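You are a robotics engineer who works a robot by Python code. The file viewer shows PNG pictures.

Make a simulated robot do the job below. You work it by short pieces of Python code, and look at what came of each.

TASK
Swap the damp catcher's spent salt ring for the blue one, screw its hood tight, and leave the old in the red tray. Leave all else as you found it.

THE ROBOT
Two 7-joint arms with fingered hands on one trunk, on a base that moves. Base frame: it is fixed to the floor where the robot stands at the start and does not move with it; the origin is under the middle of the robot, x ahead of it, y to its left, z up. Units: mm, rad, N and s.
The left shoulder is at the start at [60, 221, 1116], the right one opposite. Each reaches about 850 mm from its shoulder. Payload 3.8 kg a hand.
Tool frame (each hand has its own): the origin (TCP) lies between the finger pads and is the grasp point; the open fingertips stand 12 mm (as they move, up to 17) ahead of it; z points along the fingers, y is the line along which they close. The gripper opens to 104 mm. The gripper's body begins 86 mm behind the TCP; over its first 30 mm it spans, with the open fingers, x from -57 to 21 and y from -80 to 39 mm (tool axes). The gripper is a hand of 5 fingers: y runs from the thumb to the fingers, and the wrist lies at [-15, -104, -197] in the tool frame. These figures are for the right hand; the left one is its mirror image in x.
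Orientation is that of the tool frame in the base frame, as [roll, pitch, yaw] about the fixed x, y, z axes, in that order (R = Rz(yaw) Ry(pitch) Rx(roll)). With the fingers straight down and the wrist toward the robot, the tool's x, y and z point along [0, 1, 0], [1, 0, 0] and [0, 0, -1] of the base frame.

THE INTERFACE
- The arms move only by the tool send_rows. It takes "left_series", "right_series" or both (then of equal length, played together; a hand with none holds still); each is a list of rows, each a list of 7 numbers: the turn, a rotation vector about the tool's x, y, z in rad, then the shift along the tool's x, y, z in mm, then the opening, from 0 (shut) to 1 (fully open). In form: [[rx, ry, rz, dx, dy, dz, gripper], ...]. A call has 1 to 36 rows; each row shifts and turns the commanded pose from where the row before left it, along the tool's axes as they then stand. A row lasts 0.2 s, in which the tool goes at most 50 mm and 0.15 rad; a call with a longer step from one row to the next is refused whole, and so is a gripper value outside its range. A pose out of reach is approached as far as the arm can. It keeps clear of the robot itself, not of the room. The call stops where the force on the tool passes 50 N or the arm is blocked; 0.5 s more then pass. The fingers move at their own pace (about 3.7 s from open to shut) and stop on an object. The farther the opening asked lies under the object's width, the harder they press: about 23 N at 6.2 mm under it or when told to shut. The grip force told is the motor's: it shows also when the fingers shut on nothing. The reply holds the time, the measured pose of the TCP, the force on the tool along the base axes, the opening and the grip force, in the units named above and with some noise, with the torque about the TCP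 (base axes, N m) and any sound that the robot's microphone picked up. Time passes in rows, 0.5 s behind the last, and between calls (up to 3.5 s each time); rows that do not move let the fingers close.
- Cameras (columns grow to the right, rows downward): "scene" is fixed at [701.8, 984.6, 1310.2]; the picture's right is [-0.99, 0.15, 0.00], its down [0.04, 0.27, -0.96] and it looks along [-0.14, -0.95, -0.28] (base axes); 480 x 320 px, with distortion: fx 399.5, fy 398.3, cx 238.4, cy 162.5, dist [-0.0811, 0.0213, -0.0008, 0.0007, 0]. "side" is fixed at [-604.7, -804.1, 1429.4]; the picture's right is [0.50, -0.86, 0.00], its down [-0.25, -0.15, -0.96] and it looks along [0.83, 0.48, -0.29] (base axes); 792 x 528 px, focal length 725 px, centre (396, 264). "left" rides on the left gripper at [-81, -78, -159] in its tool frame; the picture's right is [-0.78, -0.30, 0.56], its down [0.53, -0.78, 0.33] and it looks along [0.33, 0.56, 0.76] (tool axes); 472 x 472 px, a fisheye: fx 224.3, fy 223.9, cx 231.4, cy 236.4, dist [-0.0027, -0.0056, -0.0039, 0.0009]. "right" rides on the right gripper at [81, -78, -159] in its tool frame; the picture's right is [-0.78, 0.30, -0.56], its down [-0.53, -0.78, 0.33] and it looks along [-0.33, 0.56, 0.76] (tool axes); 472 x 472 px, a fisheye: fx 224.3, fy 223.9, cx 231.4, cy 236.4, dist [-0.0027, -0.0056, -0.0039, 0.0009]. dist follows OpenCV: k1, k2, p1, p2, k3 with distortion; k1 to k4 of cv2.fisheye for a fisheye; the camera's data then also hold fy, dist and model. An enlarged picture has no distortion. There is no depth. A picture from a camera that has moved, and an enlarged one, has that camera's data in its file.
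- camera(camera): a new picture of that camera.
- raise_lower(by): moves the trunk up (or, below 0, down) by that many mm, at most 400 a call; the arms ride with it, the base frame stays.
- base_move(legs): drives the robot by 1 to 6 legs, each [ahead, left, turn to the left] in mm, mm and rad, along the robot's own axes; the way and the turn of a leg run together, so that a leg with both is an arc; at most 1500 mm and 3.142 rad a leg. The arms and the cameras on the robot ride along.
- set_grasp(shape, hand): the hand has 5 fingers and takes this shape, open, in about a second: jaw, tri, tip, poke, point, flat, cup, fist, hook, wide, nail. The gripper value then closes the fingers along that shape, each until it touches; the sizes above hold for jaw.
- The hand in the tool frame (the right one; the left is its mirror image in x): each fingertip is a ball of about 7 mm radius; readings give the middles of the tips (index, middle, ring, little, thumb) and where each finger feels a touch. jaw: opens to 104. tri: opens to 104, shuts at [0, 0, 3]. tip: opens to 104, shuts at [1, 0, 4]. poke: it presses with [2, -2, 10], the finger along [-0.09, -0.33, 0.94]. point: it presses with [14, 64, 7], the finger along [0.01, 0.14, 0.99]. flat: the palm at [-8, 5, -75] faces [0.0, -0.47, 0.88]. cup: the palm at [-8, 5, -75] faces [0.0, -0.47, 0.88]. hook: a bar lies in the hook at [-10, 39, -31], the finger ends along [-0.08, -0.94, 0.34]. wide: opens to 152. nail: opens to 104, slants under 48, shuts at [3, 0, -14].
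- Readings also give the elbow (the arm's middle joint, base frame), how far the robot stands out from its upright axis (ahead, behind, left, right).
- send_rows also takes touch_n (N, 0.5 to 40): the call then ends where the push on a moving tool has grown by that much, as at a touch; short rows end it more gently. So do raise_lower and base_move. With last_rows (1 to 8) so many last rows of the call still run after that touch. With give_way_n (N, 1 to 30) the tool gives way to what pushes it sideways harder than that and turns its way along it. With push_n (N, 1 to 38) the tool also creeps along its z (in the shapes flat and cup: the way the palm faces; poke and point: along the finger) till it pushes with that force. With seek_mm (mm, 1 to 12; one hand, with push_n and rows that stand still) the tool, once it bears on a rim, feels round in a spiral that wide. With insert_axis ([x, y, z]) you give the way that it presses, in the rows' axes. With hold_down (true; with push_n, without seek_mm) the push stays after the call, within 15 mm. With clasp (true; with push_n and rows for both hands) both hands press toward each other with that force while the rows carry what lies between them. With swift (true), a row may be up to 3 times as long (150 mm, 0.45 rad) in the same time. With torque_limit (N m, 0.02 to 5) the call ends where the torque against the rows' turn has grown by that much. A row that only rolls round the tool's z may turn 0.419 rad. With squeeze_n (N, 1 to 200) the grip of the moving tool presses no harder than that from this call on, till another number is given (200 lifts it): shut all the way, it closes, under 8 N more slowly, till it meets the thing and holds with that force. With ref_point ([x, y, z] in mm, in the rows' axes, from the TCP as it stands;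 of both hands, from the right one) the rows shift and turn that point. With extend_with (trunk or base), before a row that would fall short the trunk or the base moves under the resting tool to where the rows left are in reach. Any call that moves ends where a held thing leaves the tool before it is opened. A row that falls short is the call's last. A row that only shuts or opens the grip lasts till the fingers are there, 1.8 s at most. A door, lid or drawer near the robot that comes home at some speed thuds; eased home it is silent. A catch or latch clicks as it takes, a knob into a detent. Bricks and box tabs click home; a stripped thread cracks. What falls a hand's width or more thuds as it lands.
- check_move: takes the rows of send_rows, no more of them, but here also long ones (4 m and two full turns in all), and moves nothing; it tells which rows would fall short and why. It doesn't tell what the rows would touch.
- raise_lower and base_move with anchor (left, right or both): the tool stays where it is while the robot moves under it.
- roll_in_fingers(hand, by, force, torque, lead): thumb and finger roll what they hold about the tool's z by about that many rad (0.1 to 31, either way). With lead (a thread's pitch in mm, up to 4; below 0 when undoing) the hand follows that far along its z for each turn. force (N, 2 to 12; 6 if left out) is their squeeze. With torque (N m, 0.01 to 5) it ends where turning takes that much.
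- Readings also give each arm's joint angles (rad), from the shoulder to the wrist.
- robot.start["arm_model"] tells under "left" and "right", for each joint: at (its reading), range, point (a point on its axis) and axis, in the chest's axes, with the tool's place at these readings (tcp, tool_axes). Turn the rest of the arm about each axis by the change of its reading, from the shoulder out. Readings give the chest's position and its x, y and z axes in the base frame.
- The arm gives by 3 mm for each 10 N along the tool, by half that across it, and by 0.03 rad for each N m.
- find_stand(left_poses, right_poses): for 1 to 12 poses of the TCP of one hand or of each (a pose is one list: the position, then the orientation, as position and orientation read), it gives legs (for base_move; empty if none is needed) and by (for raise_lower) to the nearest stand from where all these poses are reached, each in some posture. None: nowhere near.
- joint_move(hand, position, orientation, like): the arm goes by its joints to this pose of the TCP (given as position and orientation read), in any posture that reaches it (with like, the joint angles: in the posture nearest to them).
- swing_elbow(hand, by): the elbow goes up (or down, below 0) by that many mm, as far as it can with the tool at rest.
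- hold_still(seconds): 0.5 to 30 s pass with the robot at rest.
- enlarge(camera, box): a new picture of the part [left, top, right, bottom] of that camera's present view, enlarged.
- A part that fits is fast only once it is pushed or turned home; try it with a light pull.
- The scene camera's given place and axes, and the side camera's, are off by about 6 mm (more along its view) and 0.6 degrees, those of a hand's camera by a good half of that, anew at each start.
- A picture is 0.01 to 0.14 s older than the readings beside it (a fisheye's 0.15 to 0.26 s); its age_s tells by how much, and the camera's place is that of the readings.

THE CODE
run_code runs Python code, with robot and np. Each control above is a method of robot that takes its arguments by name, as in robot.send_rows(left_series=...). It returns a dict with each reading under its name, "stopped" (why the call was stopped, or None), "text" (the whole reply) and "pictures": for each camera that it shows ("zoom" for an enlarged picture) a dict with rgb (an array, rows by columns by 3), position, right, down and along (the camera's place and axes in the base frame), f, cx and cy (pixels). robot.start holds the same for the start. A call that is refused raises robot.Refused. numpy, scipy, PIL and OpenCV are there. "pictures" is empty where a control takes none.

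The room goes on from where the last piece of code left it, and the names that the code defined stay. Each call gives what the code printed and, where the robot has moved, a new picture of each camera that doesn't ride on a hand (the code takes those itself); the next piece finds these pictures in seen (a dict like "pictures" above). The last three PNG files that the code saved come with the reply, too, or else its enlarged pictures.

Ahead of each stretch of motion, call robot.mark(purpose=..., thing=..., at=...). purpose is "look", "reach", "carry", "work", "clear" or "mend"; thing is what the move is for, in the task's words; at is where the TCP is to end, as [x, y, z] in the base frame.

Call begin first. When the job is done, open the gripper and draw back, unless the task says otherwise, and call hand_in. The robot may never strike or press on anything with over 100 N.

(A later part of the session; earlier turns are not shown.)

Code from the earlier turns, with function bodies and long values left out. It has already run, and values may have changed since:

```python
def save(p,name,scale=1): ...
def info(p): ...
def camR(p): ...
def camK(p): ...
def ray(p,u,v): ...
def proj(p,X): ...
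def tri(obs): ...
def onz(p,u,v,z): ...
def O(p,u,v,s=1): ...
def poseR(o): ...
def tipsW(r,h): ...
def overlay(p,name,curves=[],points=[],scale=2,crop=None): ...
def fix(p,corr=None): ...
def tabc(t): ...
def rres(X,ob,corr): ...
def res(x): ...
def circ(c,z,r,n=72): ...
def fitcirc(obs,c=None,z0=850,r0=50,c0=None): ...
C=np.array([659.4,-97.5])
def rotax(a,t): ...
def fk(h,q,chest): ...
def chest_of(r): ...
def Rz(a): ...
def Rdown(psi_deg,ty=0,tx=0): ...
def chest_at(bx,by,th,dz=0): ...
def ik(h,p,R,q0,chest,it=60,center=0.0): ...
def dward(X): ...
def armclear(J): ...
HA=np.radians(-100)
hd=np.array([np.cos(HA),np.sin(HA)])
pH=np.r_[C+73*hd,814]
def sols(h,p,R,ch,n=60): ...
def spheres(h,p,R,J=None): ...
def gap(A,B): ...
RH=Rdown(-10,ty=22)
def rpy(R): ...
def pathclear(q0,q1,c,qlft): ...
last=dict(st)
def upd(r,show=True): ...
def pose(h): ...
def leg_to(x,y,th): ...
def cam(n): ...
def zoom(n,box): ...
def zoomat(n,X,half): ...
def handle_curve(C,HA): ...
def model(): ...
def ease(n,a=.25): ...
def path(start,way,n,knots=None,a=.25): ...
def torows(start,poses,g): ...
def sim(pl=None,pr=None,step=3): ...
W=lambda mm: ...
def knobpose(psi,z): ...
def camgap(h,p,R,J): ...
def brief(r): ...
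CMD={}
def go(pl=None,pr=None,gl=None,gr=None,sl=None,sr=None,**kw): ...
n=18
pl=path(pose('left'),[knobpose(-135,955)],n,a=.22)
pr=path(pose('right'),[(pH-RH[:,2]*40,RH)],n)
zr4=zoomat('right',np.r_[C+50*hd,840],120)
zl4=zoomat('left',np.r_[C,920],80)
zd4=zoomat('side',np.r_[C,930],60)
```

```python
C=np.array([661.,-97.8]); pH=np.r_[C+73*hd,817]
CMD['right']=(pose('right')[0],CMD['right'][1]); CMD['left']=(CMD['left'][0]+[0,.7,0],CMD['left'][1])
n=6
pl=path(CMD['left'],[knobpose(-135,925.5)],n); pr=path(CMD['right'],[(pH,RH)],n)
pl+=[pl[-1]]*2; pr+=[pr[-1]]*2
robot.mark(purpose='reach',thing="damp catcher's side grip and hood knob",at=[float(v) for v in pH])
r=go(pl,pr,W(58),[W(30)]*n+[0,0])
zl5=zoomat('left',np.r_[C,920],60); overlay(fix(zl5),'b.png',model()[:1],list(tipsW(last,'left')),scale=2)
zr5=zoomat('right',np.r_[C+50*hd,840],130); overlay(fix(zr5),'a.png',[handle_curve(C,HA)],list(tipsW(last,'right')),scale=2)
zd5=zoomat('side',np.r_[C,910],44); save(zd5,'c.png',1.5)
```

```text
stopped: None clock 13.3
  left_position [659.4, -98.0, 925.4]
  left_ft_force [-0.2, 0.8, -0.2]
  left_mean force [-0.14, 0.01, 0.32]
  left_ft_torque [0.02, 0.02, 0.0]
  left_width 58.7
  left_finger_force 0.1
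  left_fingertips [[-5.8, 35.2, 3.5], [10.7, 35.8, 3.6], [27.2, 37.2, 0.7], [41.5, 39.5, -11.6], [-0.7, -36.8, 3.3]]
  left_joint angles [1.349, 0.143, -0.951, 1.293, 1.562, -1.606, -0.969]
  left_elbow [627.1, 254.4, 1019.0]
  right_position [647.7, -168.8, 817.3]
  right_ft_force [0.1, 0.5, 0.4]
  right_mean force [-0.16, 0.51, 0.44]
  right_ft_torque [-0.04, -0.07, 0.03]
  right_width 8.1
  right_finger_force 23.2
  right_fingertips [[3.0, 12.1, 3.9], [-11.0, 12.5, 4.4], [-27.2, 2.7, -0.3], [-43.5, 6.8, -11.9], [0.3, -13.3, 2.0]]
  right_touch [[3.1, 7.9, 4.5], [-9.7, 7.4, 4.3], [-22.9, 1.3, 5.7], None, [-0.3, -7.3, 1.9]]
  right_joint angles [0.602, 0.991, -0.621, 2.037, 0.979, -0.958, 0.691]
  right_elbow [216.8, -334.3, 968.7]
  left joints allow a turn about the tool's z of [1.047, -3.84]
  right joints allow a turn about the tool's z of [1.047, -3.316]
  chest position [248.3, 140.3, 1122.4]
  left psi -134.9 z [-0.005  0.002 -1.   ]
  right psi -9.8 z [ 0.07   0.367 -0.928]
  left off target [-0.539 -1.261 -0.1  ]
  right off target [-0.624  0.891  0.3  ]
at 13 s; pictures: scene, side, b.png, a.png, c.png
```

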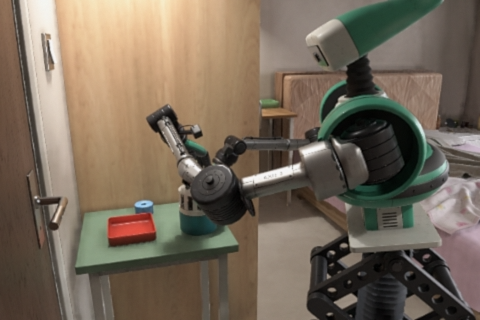

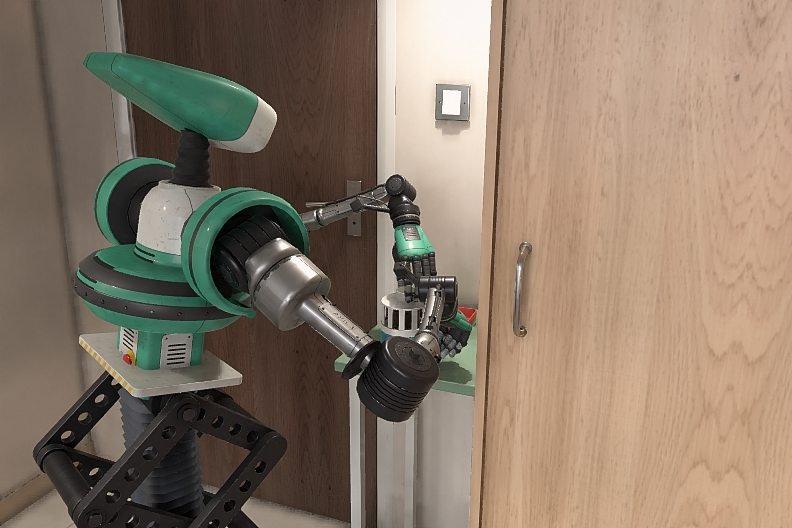

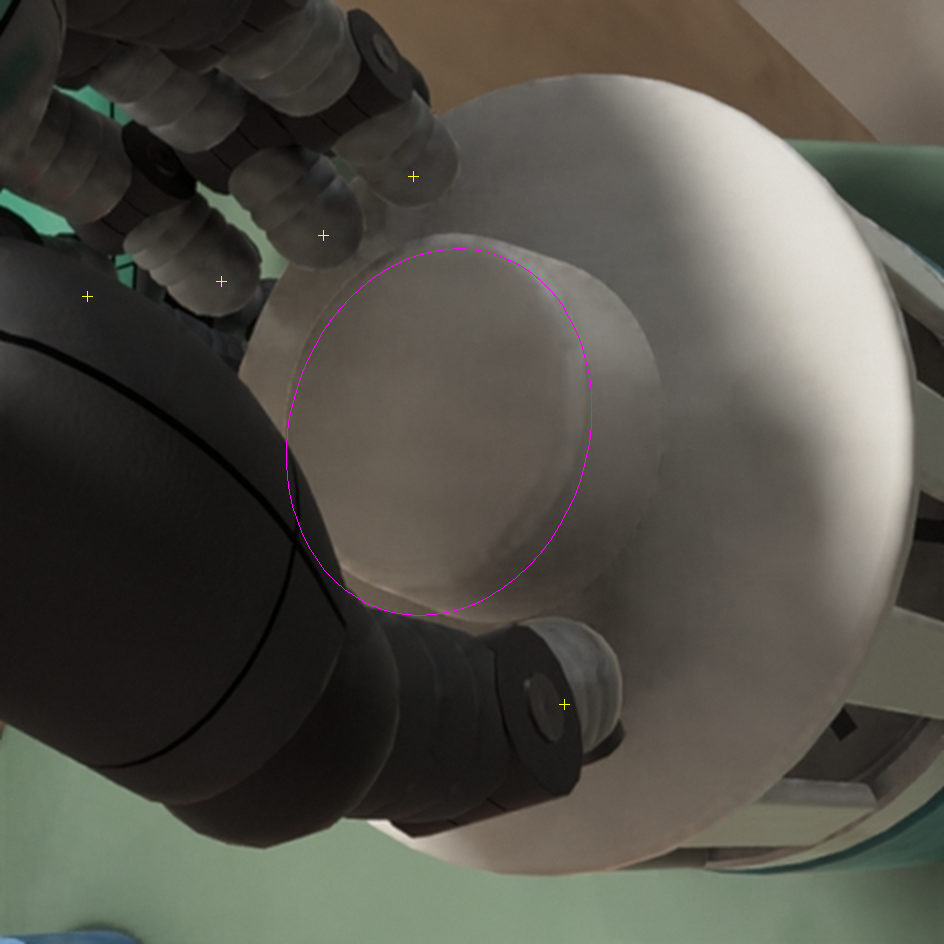

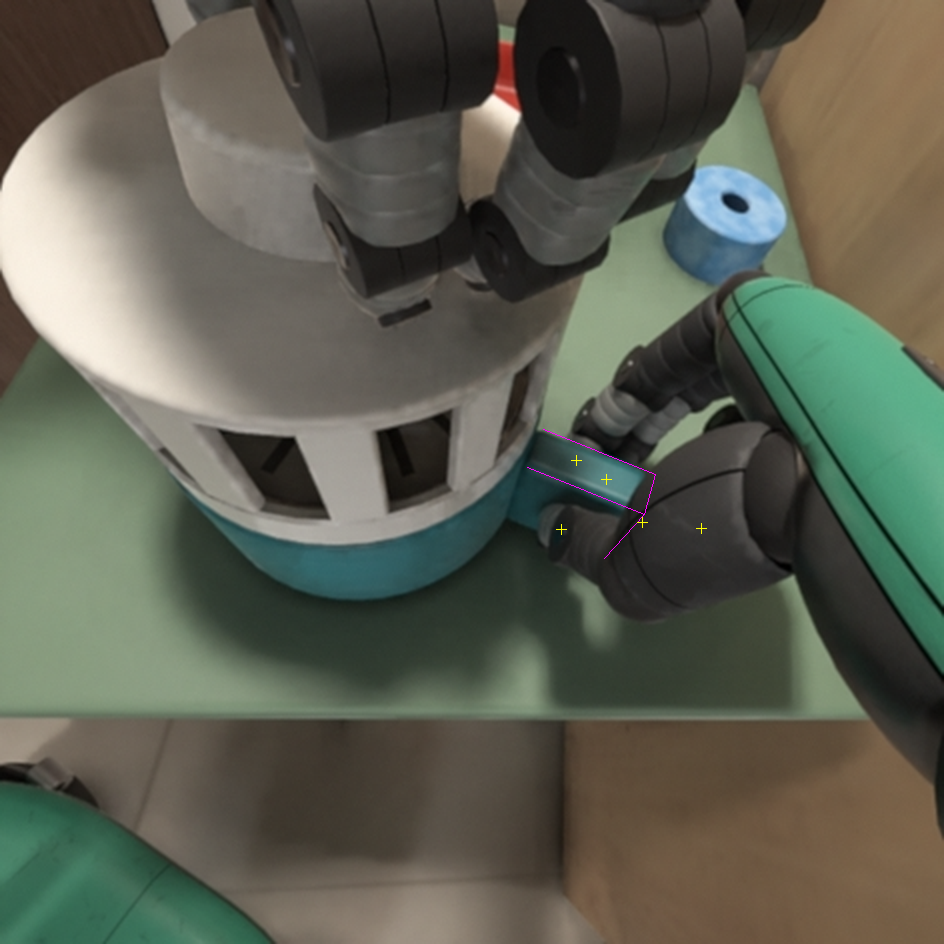

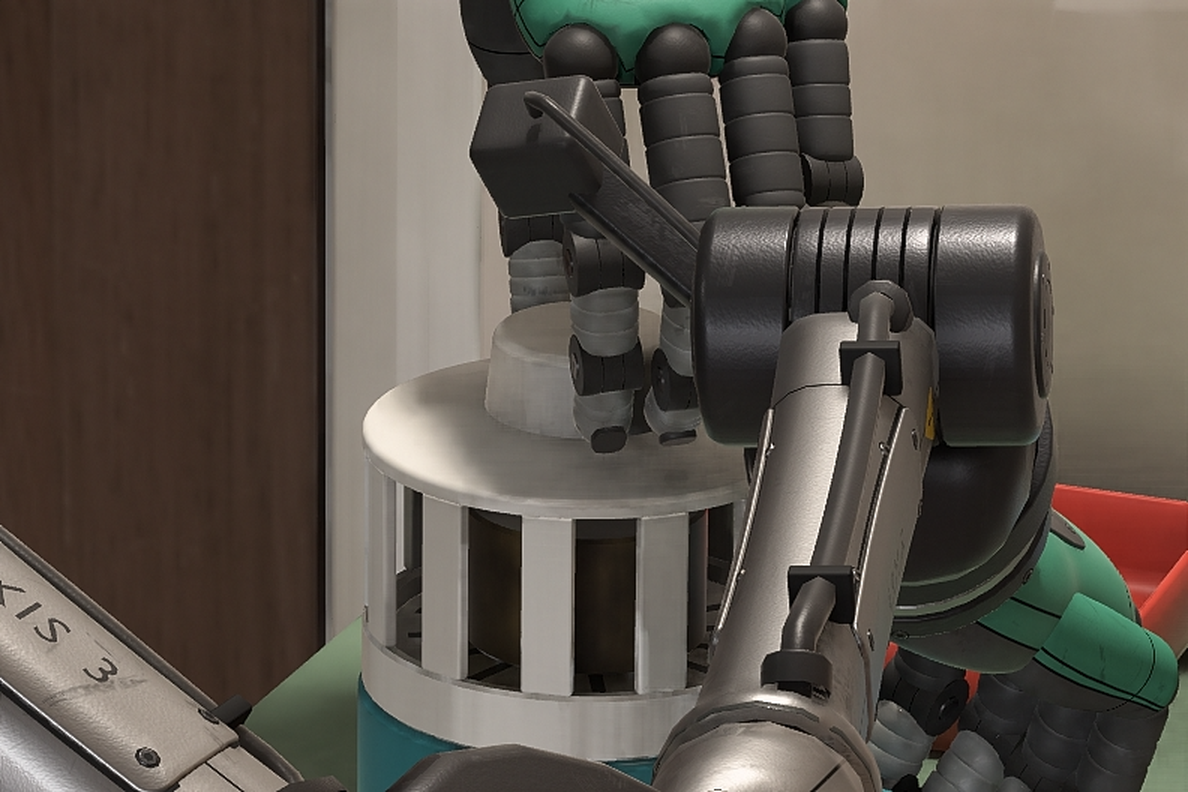

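```python
robot.mark(purpose='reach',thing="hood",at=[float(v) for v in CMD['left'][0]])
r=go([CMD['left']],None,W(34))
```

```text
stopped: None clock 14.6
  left_position [659.8, -96.2, 925.6]
  left_ft_force [1.4, 0.9, -0.3]
  left_mean force [0.84, 1.03, 0.34]
  left_ft_torque [0.04, -0.01, 0.07]
  left_width 35.9
  left_finger_force 13.6
  left_fingertips [[-5.6, 26.2, 4.2], [10.7, 25.3, 2.9], [27.6, 20.8, 0.6], [41.7, 22.5, -11.6], [-1.4, -25.9, 2.8]]
  left_touch [[-6.2, 22.0, 4.6], [8.8, 21.3, 4.4], None, None, [0.0, -21.2, 4.9]]
  left_joint angles [1.349, 0.143, -0.951, 1.293, 1.562, -1.606, -0.969]
  left_elbow [628.3, 253.5, 1020.3]
  right_position [647.5, -169.2, 817.2]
  right_ft_force [-1.2, -0.8, 0.6]
  right_mean force [-0.4, -0.31, 0.54]
  right_ft_torque [-0.08, -0.08, 0.04]
  right_width 8.0
  right_finger_force 22.7
  right_fingertips [[3.0, 12.1, 3.9], [-11.0, 12.5, 4.4], [-27.2, 2.7, -0.3], [-43.5, 6.8, -11.9], [0.3, -13.3, 2.0]]
  right_touch [[2.6, 8.1, 4.1], [-10.0, 7.5, 4.2], [-23.7, 1.3, 5.6], None, [0.1, -9.0, 2.4]]
  right_joint angles [0.602, 0.993, -0.621, 2.037, 0.981, -0.958, 0.689]
  right_elbow [215.3, -331.5, 966.7]
  left joints allow a turn about the tool's z of [1.047, -3.84]
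  chest position [248.4, 140.5, 1122.4]
  left psi -134.7 z [-0.003  0.002 -1.   ]
  right psi -9.6 z [ 0.066  0.369 -0.927]
  left off target [-0.139  0.539  0.1  ]
at 15 s; pictures: scene, side
```

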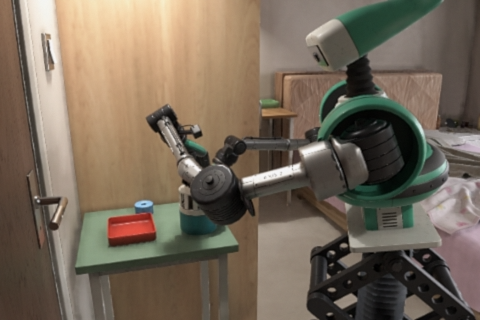

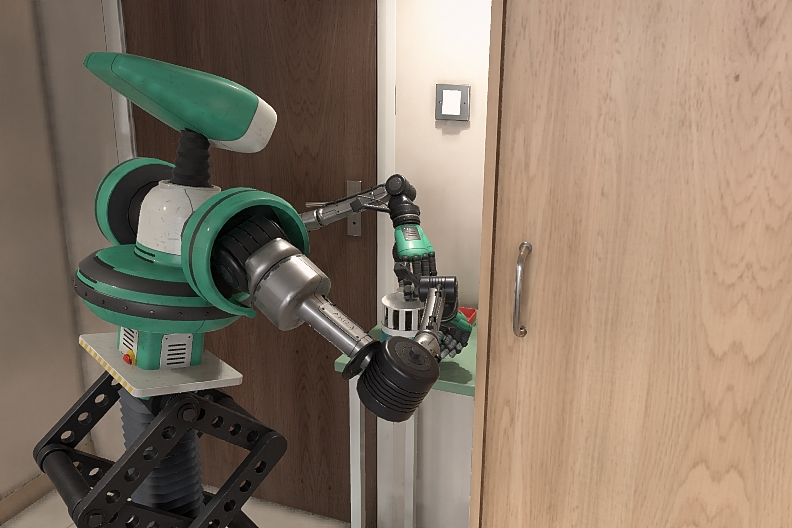

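```python
def twist(a0,a1,z0,z1,n,a=.2):
    return [knobpose(a0+(a1-a0)*s,z0+(z1-z0)*s) for s in ease(n,a)]
sim(twist(-135,-10,925.5,927,16),None,step=3)
GK=W(27)
pl=[CMD['left']]+twist(-135,-105,925.5,925.9,6)
robot.mark(purpose='work',thing="hood",at=[float(v) for v in pl[-1][0]])
r=go(pl,None,GK,torque_limit=1.2)
zr6=zoomat('right',np.r_[C+50*hd,840],130); overlay(fix(zr6),'a.png',[handle_curve(C,HA)],[],scale=2)
zd6=zoomat('side',np.r_[C,910],44); save(zd6,'c.png',1.5)
```

```text
0 0 0 gap (32, (10, 5)) ward 54 [ 627.  258. 1016.] [ 215. -334.  967.] [ 1.34  0.15 -0.95  1.31  1.55 -1.59 -0.94] [ 0.6   0.99 -0.62  2.04  0.98 -0.96  0.69]
3 0 0 gap (39, (13, 4)) ward 54 [ 629.  289. 1002.] [ 215. -334.  967.] [ 1.29  0.25 -0.96  1.53  1.39 -1.43 -0.52] [ 0.6   0.99 -0.62  2.04  0.98 -0.96  0.69]
6 0 0 gap (42, (12, 4)) ward 54 [629. 310. 996.] [ 215. -334.  967.] [ 1.26  0.32 -1.01  1.75  1.07 -1.36  0.11] [ 0.6   0.99 -0.62  2.04  0.98 -0.96  0.69]
9 0 0 gap (49, (12, 4)) ward 54 [627. 296. 995.] [ 215. -334.  967.] [ 1.27  0.28 -1.07  1.85  0.74 -1.53  0.7 ] [ 0.6   0.99 -0.62  2.04  0.98 -0.96  0.69]
12 0 0 gap (35, (7, 5)) ward 54 [619. 257. 997.] [ 215. -334.  967.] [ 1.29  0.15 -1.13  1.8   0.51 -1.82  1.18] [ 0.6   0.99 -0.62  2.04  0.98 -0.96  0.69]
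15 0 0 gap (25, (7, 5)) ward 54 [611. 234. 999.] [ 215. -334.  967.] [ 1.3   0.06 -1.14  1.73  0.44 -1.96  1.36] [ 0.6   0.99 -0.62  2.04  0.98 -0.96  0.69]
stopped: None clock 16.5
  left_position [659.0, -96.9, 926.7]
  left_ft_force [1.7, -0.2, -0.6]
  left_ft_torque [-0.06, 0.0, -0.02]
  left_width 32.3
  left_finger_force 18.5
  left_fingertips [[-6.1, 24.4, 3.7], [12.7, 24.0, 4.2], [28.2, 18.3, -0.4], [42.5, 19.5, -12.3], [-1.8, -26.7, 2.4]]
  left_touch [[-6.5, 21.7, 4.6], [9.1, 19.8, 4.5], None, None, [-1.3, -22.0, 4.2]]
  left_joint angles [1.267, 0.272, -0.953, 1.595, 1.319, -1.412, -0.38]
  left_elbow [627.0, 294.4, 995.5]
  right_position [647.7, -169.1, 817.4]
  right_ft_force [0.2, -0.7, 0.5]
  right_ft_torque [-0.07, -0.05, 0.04]
  right_width 8.1
  right_finger_force 22.8
  right_fingertips [[3.0, 12.1, 3.9], [-11.0, 12.5, 4.4], [-27.1, 1.7, -0.7], [-43.5, 6.8, -11.9], [0.3, -13.3, 2.0]]
  right_touch [[2.8, 7.8, 4.1], [-11.1, 8.3, 3.9], [-23.0, 0.7, 6.0], None, [0.1, -8.7, 2.2]]
  right_joint angles [0.602, 0.993, -0.621, 2.037, 0.979, -0.96, 0.691]
  right_elbow [215.3, -331.5, 966.7]
  left joints allow a turn about the tool's z of [1.571, -3.316]
  chest position [248.4, 140.3, 1122.4]
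  left psi -105.1 z [-0.001  0.003 -1.   ]
  right psi -9.6 z [ 0.066  0.369 -0.927]
  left off target [-0.551  0.512  0.8  ]
at 16 s; pictures: scene, side, a.png, c.png
```

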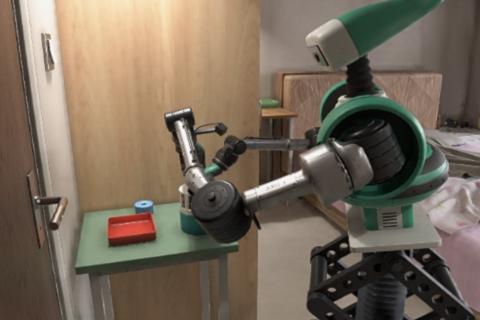

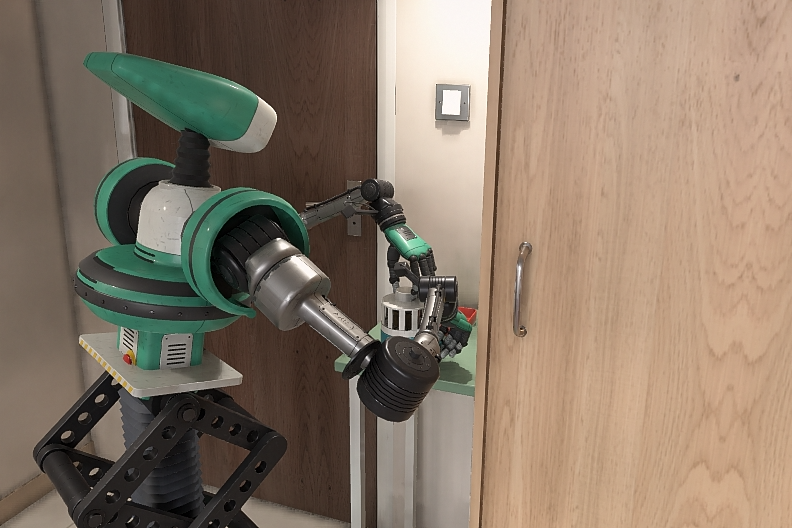

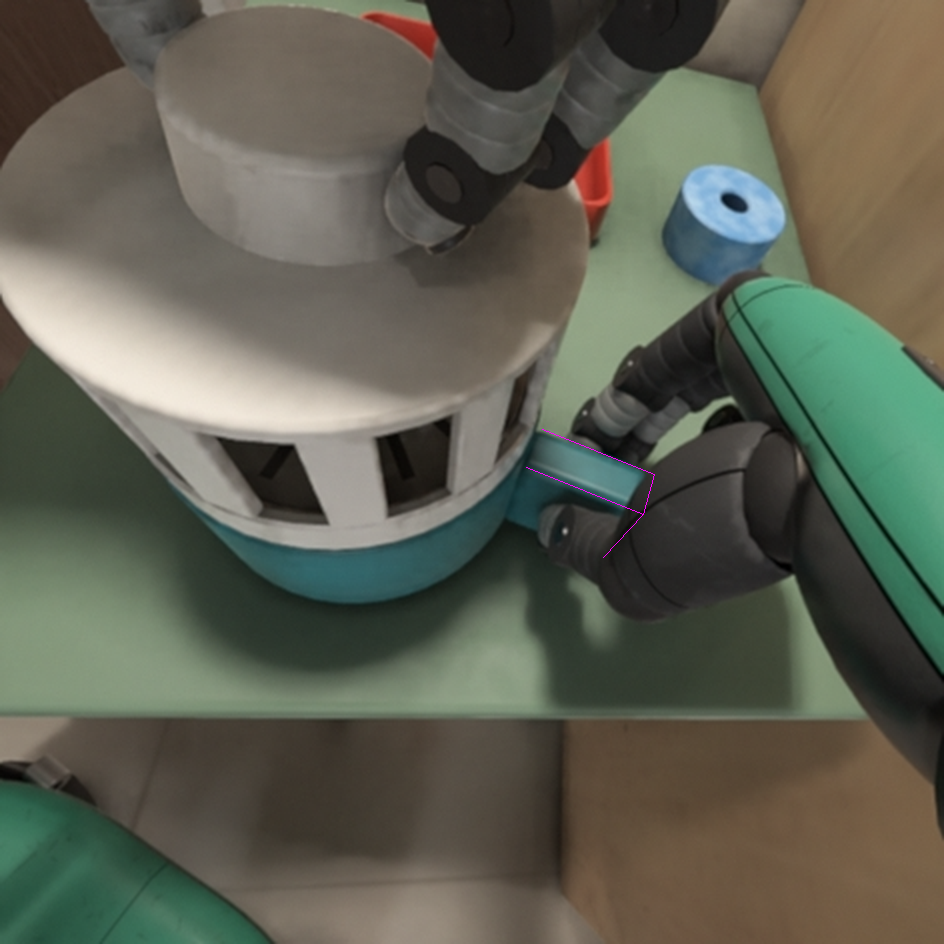

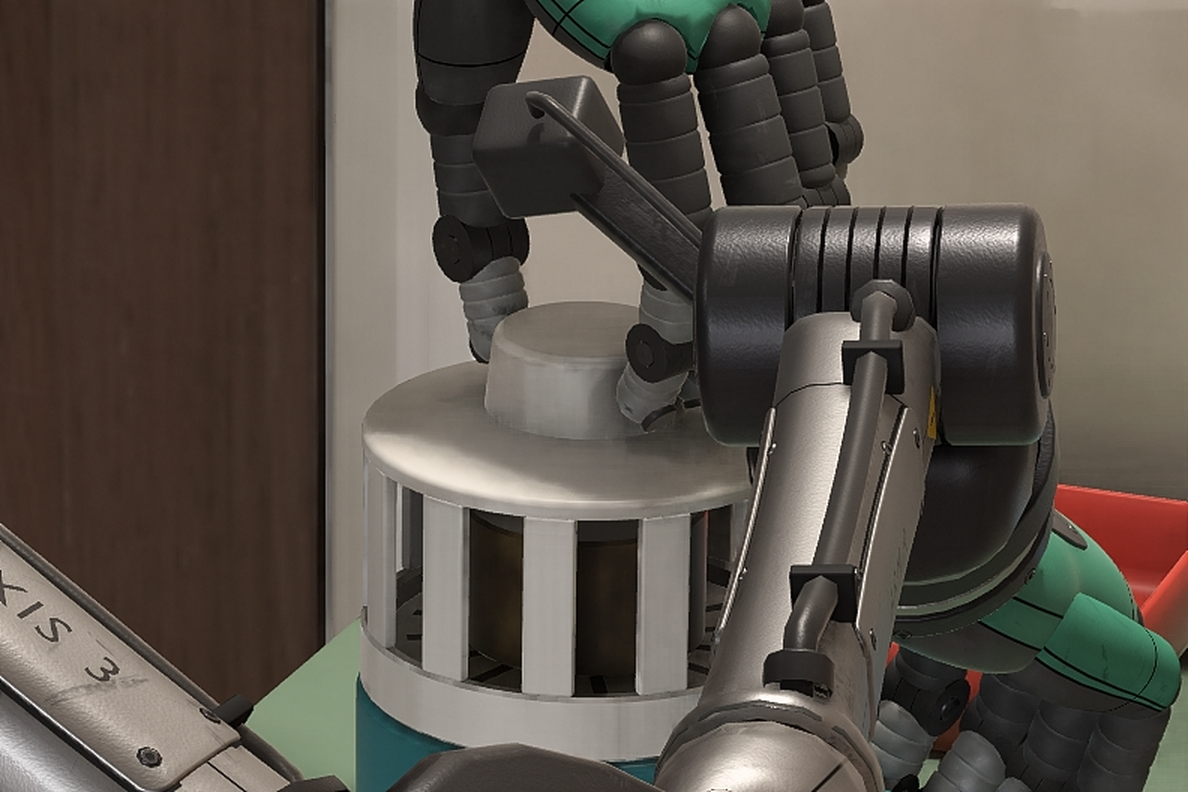

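```python
def brief(r):
    print('stopped:',r['stopped'],'clock',r.get('clock'))
    skip=('text','pictures','stopped','clock','chest axes','stands out','left_shape','right_shape','left_orientation','right_orientation','robot x, y, heading','trunk travel left (down, up)')
    for k,v in r.items():
        if k not in skip and 'joints allow' not in k: print(' ',k,v)
    for h in('left','right'):
        if h+'_orientation' in r:
            R=poseR(r[h+'_orientation']); print(' ',h,'psi',round(np.degrees(np.arctan2(R[1,1],R[0,1])),1),'z',R[:,2])
pl=twist(-105,-10,925.9,927.2,14,a=.15); pl+=[pl[-1]]*2
robot.mark(purpose='work',thing="hood",at=[float(v) for v in pl[-1][0]])
r=go(pl,None,GK,torque_limit=0.8)
zr7=zoomat('right',np.r_[C+50*hd,840],130); overlay(fix(zr7),'a.png',[handle_curve(C,HA)],[],scale=2)
zd7=zoomat('side',np.r_[C,910],44); save(zd7,'c.png',1.5)
```

```text
stopped: None clock 20.2
  left_position [660.1, -99.1, 927.8]
  left_ft_force [-0.3, 3.1, 0.3]
  left_mean force [-0.17, 2.13, 0.66]
  left_ft_torque [0.03, 0.02, 0.03]
  left_width 32.8
  left_finger_force 20.1
  left_fingertips [[-6.4, 25.8, 4.6], [10.9, 24.9, 3.6], [28.2, 18.3, -0.4], [42.5, 19.5, -12.3], [-0.3, -26.6, 3.6]]
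  left_touch [[-5.6, 22.6, 5.2], [9.1, 21.3, 5.2], None, None, [-1.0, -21.5, 4.1]]
  left_joint angles [1.487, 0.134, -1.311, 1.74, 0.668, -1.864, 1.529]
  left_elbow [634.1, 244.9, 1047.5]
  right_position [647.5, -169.2, 817.3]
  right_ft_force [0.2, -1.7, -0.3]
  right_mean force [0.23, -1.94, -0.45]
  right_ft_torque [-0.05, -0.02, 0.0]
  right_width 8.1
  right_finger_force 23.3
  right_fingertips [[3.0, 12.1, 3.9], [-11.0, 12.5, 4.4], [-27.1, 1.7, -0.7], [-43.5, 6.8, -11.9], [0.3, -13.3, 2.0]]
  right_touch [[3.3, 7.7, 3.8], [-10.0, 6.6, 4.0], [-23.3, 0.4, 5.4], None, [0.2, -7.9, 1.9]]
  right_joint angles [0.602, 0.993, -0.621, 2.037, 0.979, -0.96, 0.693]
  right_elbow [215.3, -331.5, 966.7]
  chest position [248.2, 140.4, 1122.4]
  left psi -10.0 z [ 0.006  0.    -1.   ]
  right psi -9.7 z [ 0.067  0.369 -0.927]
  left off target [-0.64   0.177  0.6  ]
at 20 s; pictures: scene, side, a.png, c.png
```

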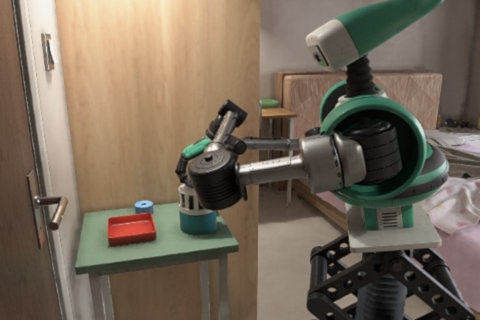

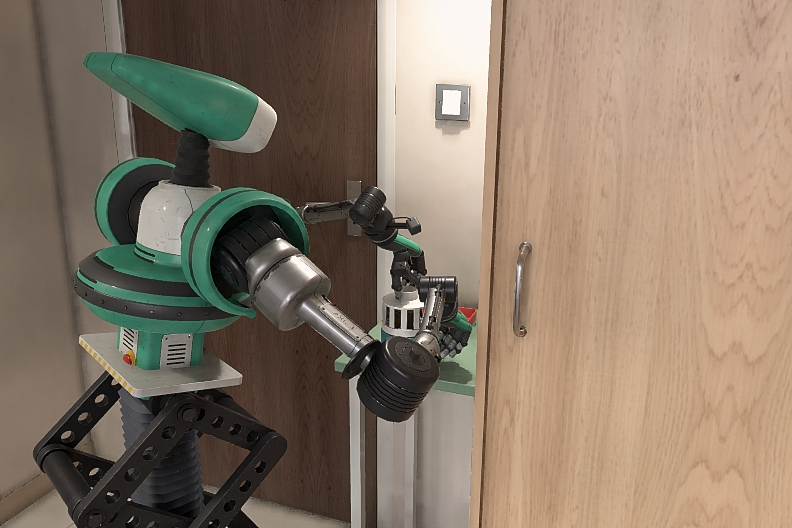

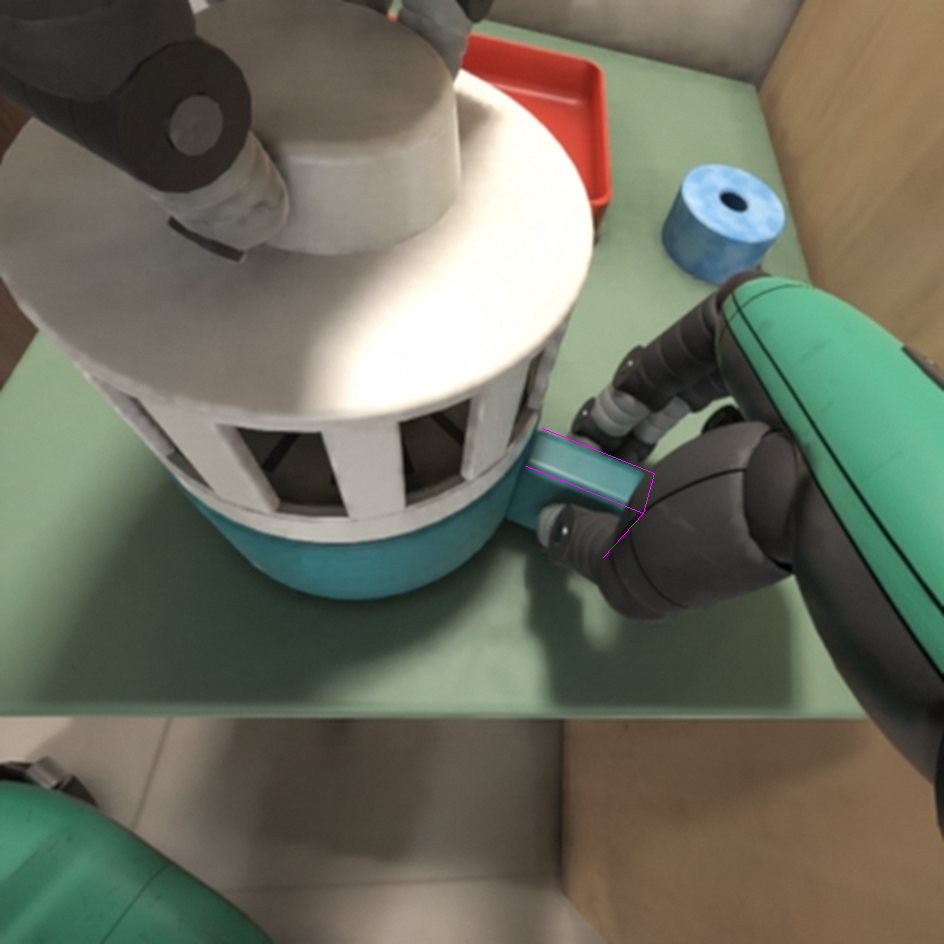

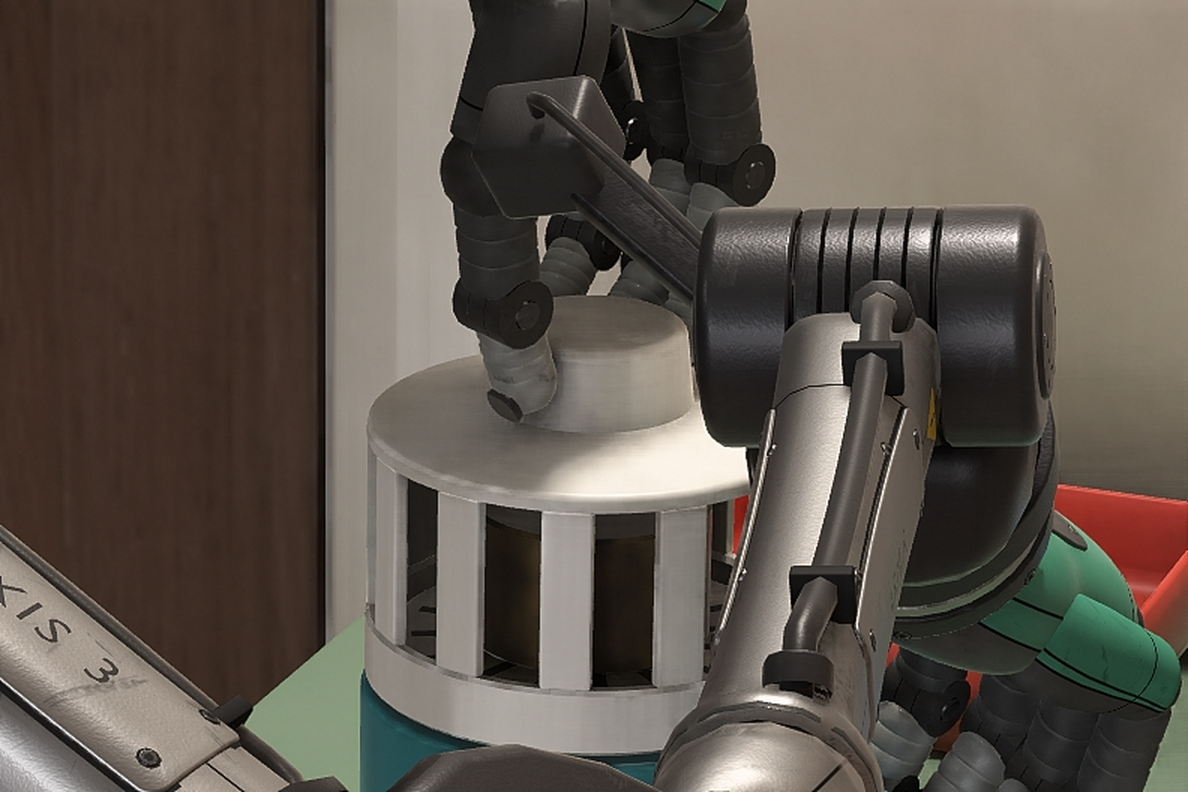

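```python
pl=[knobpose(-10,z) for z in(928.2,929.2,930.2,930.2,930.2,930.2)]
robot.mark(purpose='work',thing="hood",at=[float(v) for v in pl[-1][0]])
r=go(pl,None,GK,touch_n=4)
zd8=zoomat('side',np.r_[C,910],44); save(zd8,'c.png',1.5)
zs8=zoomat('scene',np.r_[C,850],30); save(zs8,'b.png',2.5)
```

```text
stopped: stopped in row 4 (left hand): the force on the tool changed by as much as was asked; the commanded pose now lies on the row's line, as far along as the tool got clock 21.5
  left_position [660.5, -100.2, 929.4]
  left_ft_force [0.6, 1.0, -3.3]
  left_ft_torque [0.01, -0.04, -0.01]
  left_width 31.6
  left_finger_force 21.2
  left_fingertips [[-6.4, 25.8, 4.6], [10.9, 24.3, 4.1], [28.2, 18.3, -0.4], [42.5, 19.5, -12.3], [-0.3, -26.6, 3.6]]
  left_touch [[-4.9, 21.7, 5.3], [10.4, 21.9, 5.2], None, None, [-0.4, -20.9, 3.8]]
  left_joint angles [1.543, 0.145, -1.356, 1.742, 0.73, -1.836, 1.569]
  left_elbow [637.2, 247.3, 1060.9]
  right_position [647.7, -169.1, 817.1]
  right_ft_force [-0.4, -0.9, -0.1]
  right_ft_torque [0.01, -0.03, 0.06]
  right_width 8.1
  right_finger_force 23.1
  right_fingertips [[3.4, 10.3, 3.7], [-11.0, 12.5, 4.4], [-27.1, 1.7, -0.7], [-43.5, 6.8, -11.9], [0.3, -13.3, 2.0]]
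  right_touch [[3.6, 7.1, 4.0], [-10.7, 6.5, 3.8], [-22.6, 0.8, 6.5], None, [0.0, -8.8, 1.7]]
  right_joint angles [0.604, 0.993, -0.62, 2.039, 0.981, -0.96, 0.691]
  right_elbow [214.4, -331.0, 966.3]
  chest position [249.3, 140.4, 1122.2]
  stopped in row 4 (left hand) the force on the tool changed by as much as was asked; the commanded pose now lies on the row's line, as far along as the tool got
  left psi -10.1 z [ 0.005 -0.002 -1.   ]
  right psi -9.6 z [ 0.066  0.369 -0.927]
  left off target [-0.24  -0.923 -0.8  ]
at 22 s; pictures: scene, side, c.png, b.png
```

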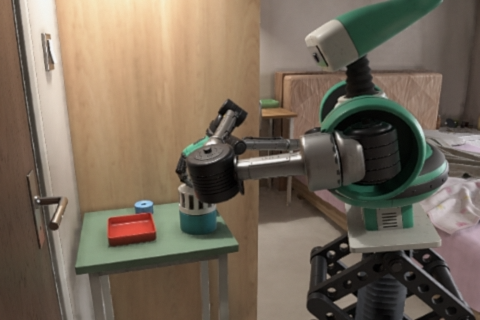

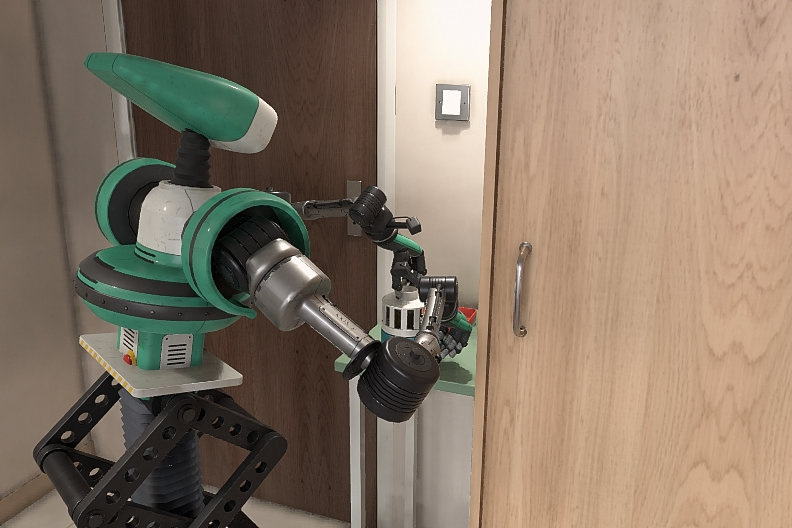

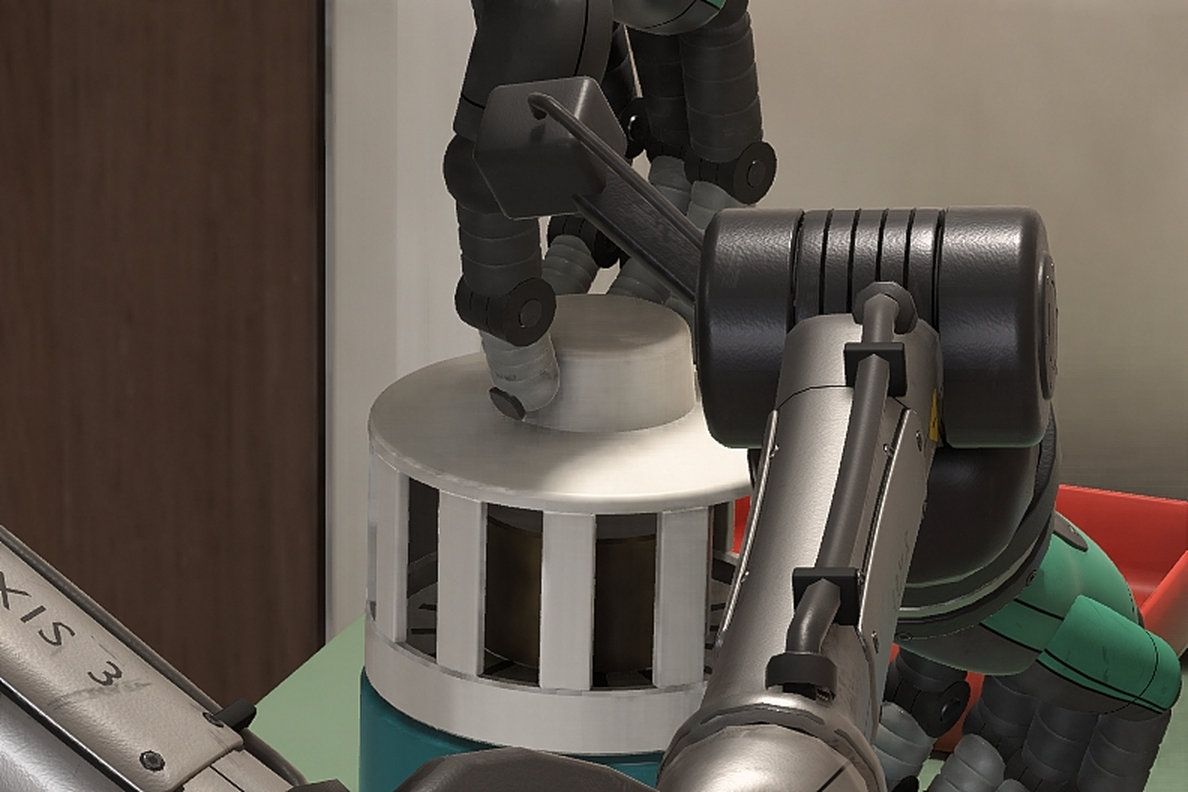

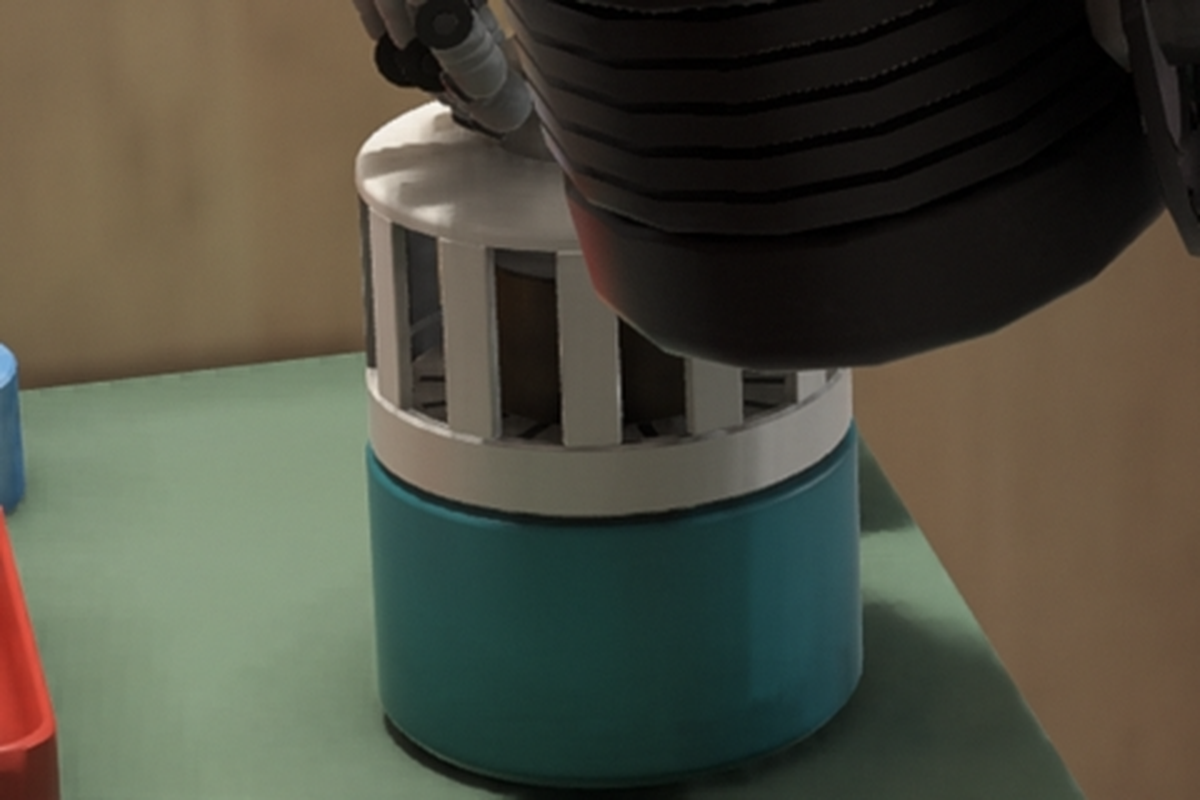

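```python
CMD['left']=knobpose(-10,928.8)
C=np.array([661.,-97.2])
GO=W(52)
back=twist(-10,-135,928.8,926.8,10,a=.25)
pl=[CMD['left']]+back+[back[-1]]
g=[GO]*11+[GK]
robot.mark(purpose='work',thing="hood",at=[float(v) for v in pl[-1][0]])
try:
    r=go(pl,None,g)
except robot.Refused as e:
    print('refused',e)
    back=twist(-10,-135,928.8,926.8,17,a=.12)
    pl=[CMD['left']]+back+[back[-1]]; r=go(pl,None,[GO]*18+[GK])
assert r['stopped'] is None and r['left_finger_force']>10
pl=twist(-135,-10,926.8,929.8,18,a=.15); pl+=[pl[-1]]*2
r=go(pl,None,GK,torque_limit=0.8)
zr7=zoomat('right',np.r_[C+50*hd,840],130); overlay(fix(zr7),'a.png',[handle_curve(C,HA)],[],scale=2)
zd9=zoomat('side',np.r_[C,910],44); save(zd9,'c.png',1.5)
```

```text
stopped: None clock 26.0
  left_position [659.3, -95.1, 926.2]
  left_ft_force [0.5, 0.8, 0.3]
  left_ft_torque [0.03, 0.0, -0.01]
  left_width 35.0
  left_finger_force 23.1
  left_fingertips [[-6.2, 27.4, 3.7], [10.6, 25.3, 3.9], [26.6, 21.1, 0.2], [42.8, 24.3, -12.5], [-0.3, -26.6, 3.6]]
  left_touch [[-5.3, 22.9, 4.5], [10.3, 21.9, 5.7], None, None, [0.2, -20.9, 3.9]]
  left_joint angles [1.513, 0.236, -1.201, 1.306, 1.801, -1.445, -0.99]
  left_elbow [643.5, 271.8, 1056.7]
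  right_position [647.6, -169.1, 817.4]
  right_ft_force [-0.6, -1.5, 0.5]
  right_ft_torque [-0.02, -0.01, 0.02]
  right_width 7.5
  right_finger_force 23.2
  right_fingertips [[3.4, 10.3, 3.7], [-12.4, 11.3, 4.1], [-27.1, 1.7, -0.7], [-43.5, 6.8, -11.9], [0.4, -12.7, 3.5]]
  right_touch [[2.8, 6.8, 3.6], [-11.4, 6.9, 3.4], [-22.6, 1.3, 5.6], None, [-0.2, -8.8, 3.1]]
  right_joint angles [0.604, 0.995, -0.62, 2.04, 0.983, -0.962, 0.693]
  right_elbow [215.6, -337.9, 967.0]
  chest position [250.3, 139.8, 1121.3]
  left psi -135.3 z [ 0.    -0.003 -1.   ]
  right psi -9.7 z [ 0.067  0.369 -0.927]
  left off target [-0.639  1.039 -0.6  ]
stopped: None clock 30.3
  left_position [660.5, -99.0, 928.1]
  left_ft_force [-1.3, -0.1, -3.9]
  left_mean force [-0.64, 0.0, -4.74]
  left_ft_torque [0.01, 0.03, -0.01]
  left_width 33.4
  left_finger_force 22.8
  left_fingertips [[-5.8, 25.7, 4.6], [11.2, 27.1, 4.3], [26.6, 21.1, 0.2], [43.7, 22.0, -11.8], [1.6, -25.5, 2.7]]
  left_touch [[-4.1, 21.5, 5.4], [10.3, 22.9, 4.4], None, None, [2.5, -20.7, 4.0]]
  left_joint angles [1.614, 0.166, -1.424, 1.744, 0.806, -1.778, 1.614]
  left_elbow [639.5, 253.1, 1083.3]
  right_position [647.8, -168.5, 817.6]
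  right_ft_force [0.0, 0.6, 1.8]
  right_mean force [0.72, 0.25, 1.24]
  right_ft_torque [-0.04, -0.03, -0.02]
  right_width 7.6
  right_finger_force 22.7
  right_fingertips [[4.3, 11.6, 5.7], [-12.4, 11.3, 4.1], [-27.1, 1.7, -0.7], [-43.5, 6.8, -11.9], [0.0, -12.7, 2.5]]
  right_touch [[5.3, 7.9, 5.5], [-11.5, 8.0, 3.9], [-23.1, 0.1, 6.4], None, [0.9, -7.9, 1.6]]
  right_joint angles [0.602, 0.991, -0.621, 2.037, 0.979, -0.958, 0.693]
  right_elbow [214.1, -334.2, 965.3]
  chest position [248.9, 140.1, 1121.8]
  left psi -10.5 z [ 0.002 -0.004 -1.   ]
  right psi -9.7 z [ 0.068  0.37  -0.926]
  left off target [-0.24  -0.323 -1.7  ]
at 30 s; pictures: scene, side, a.png, c.png
```

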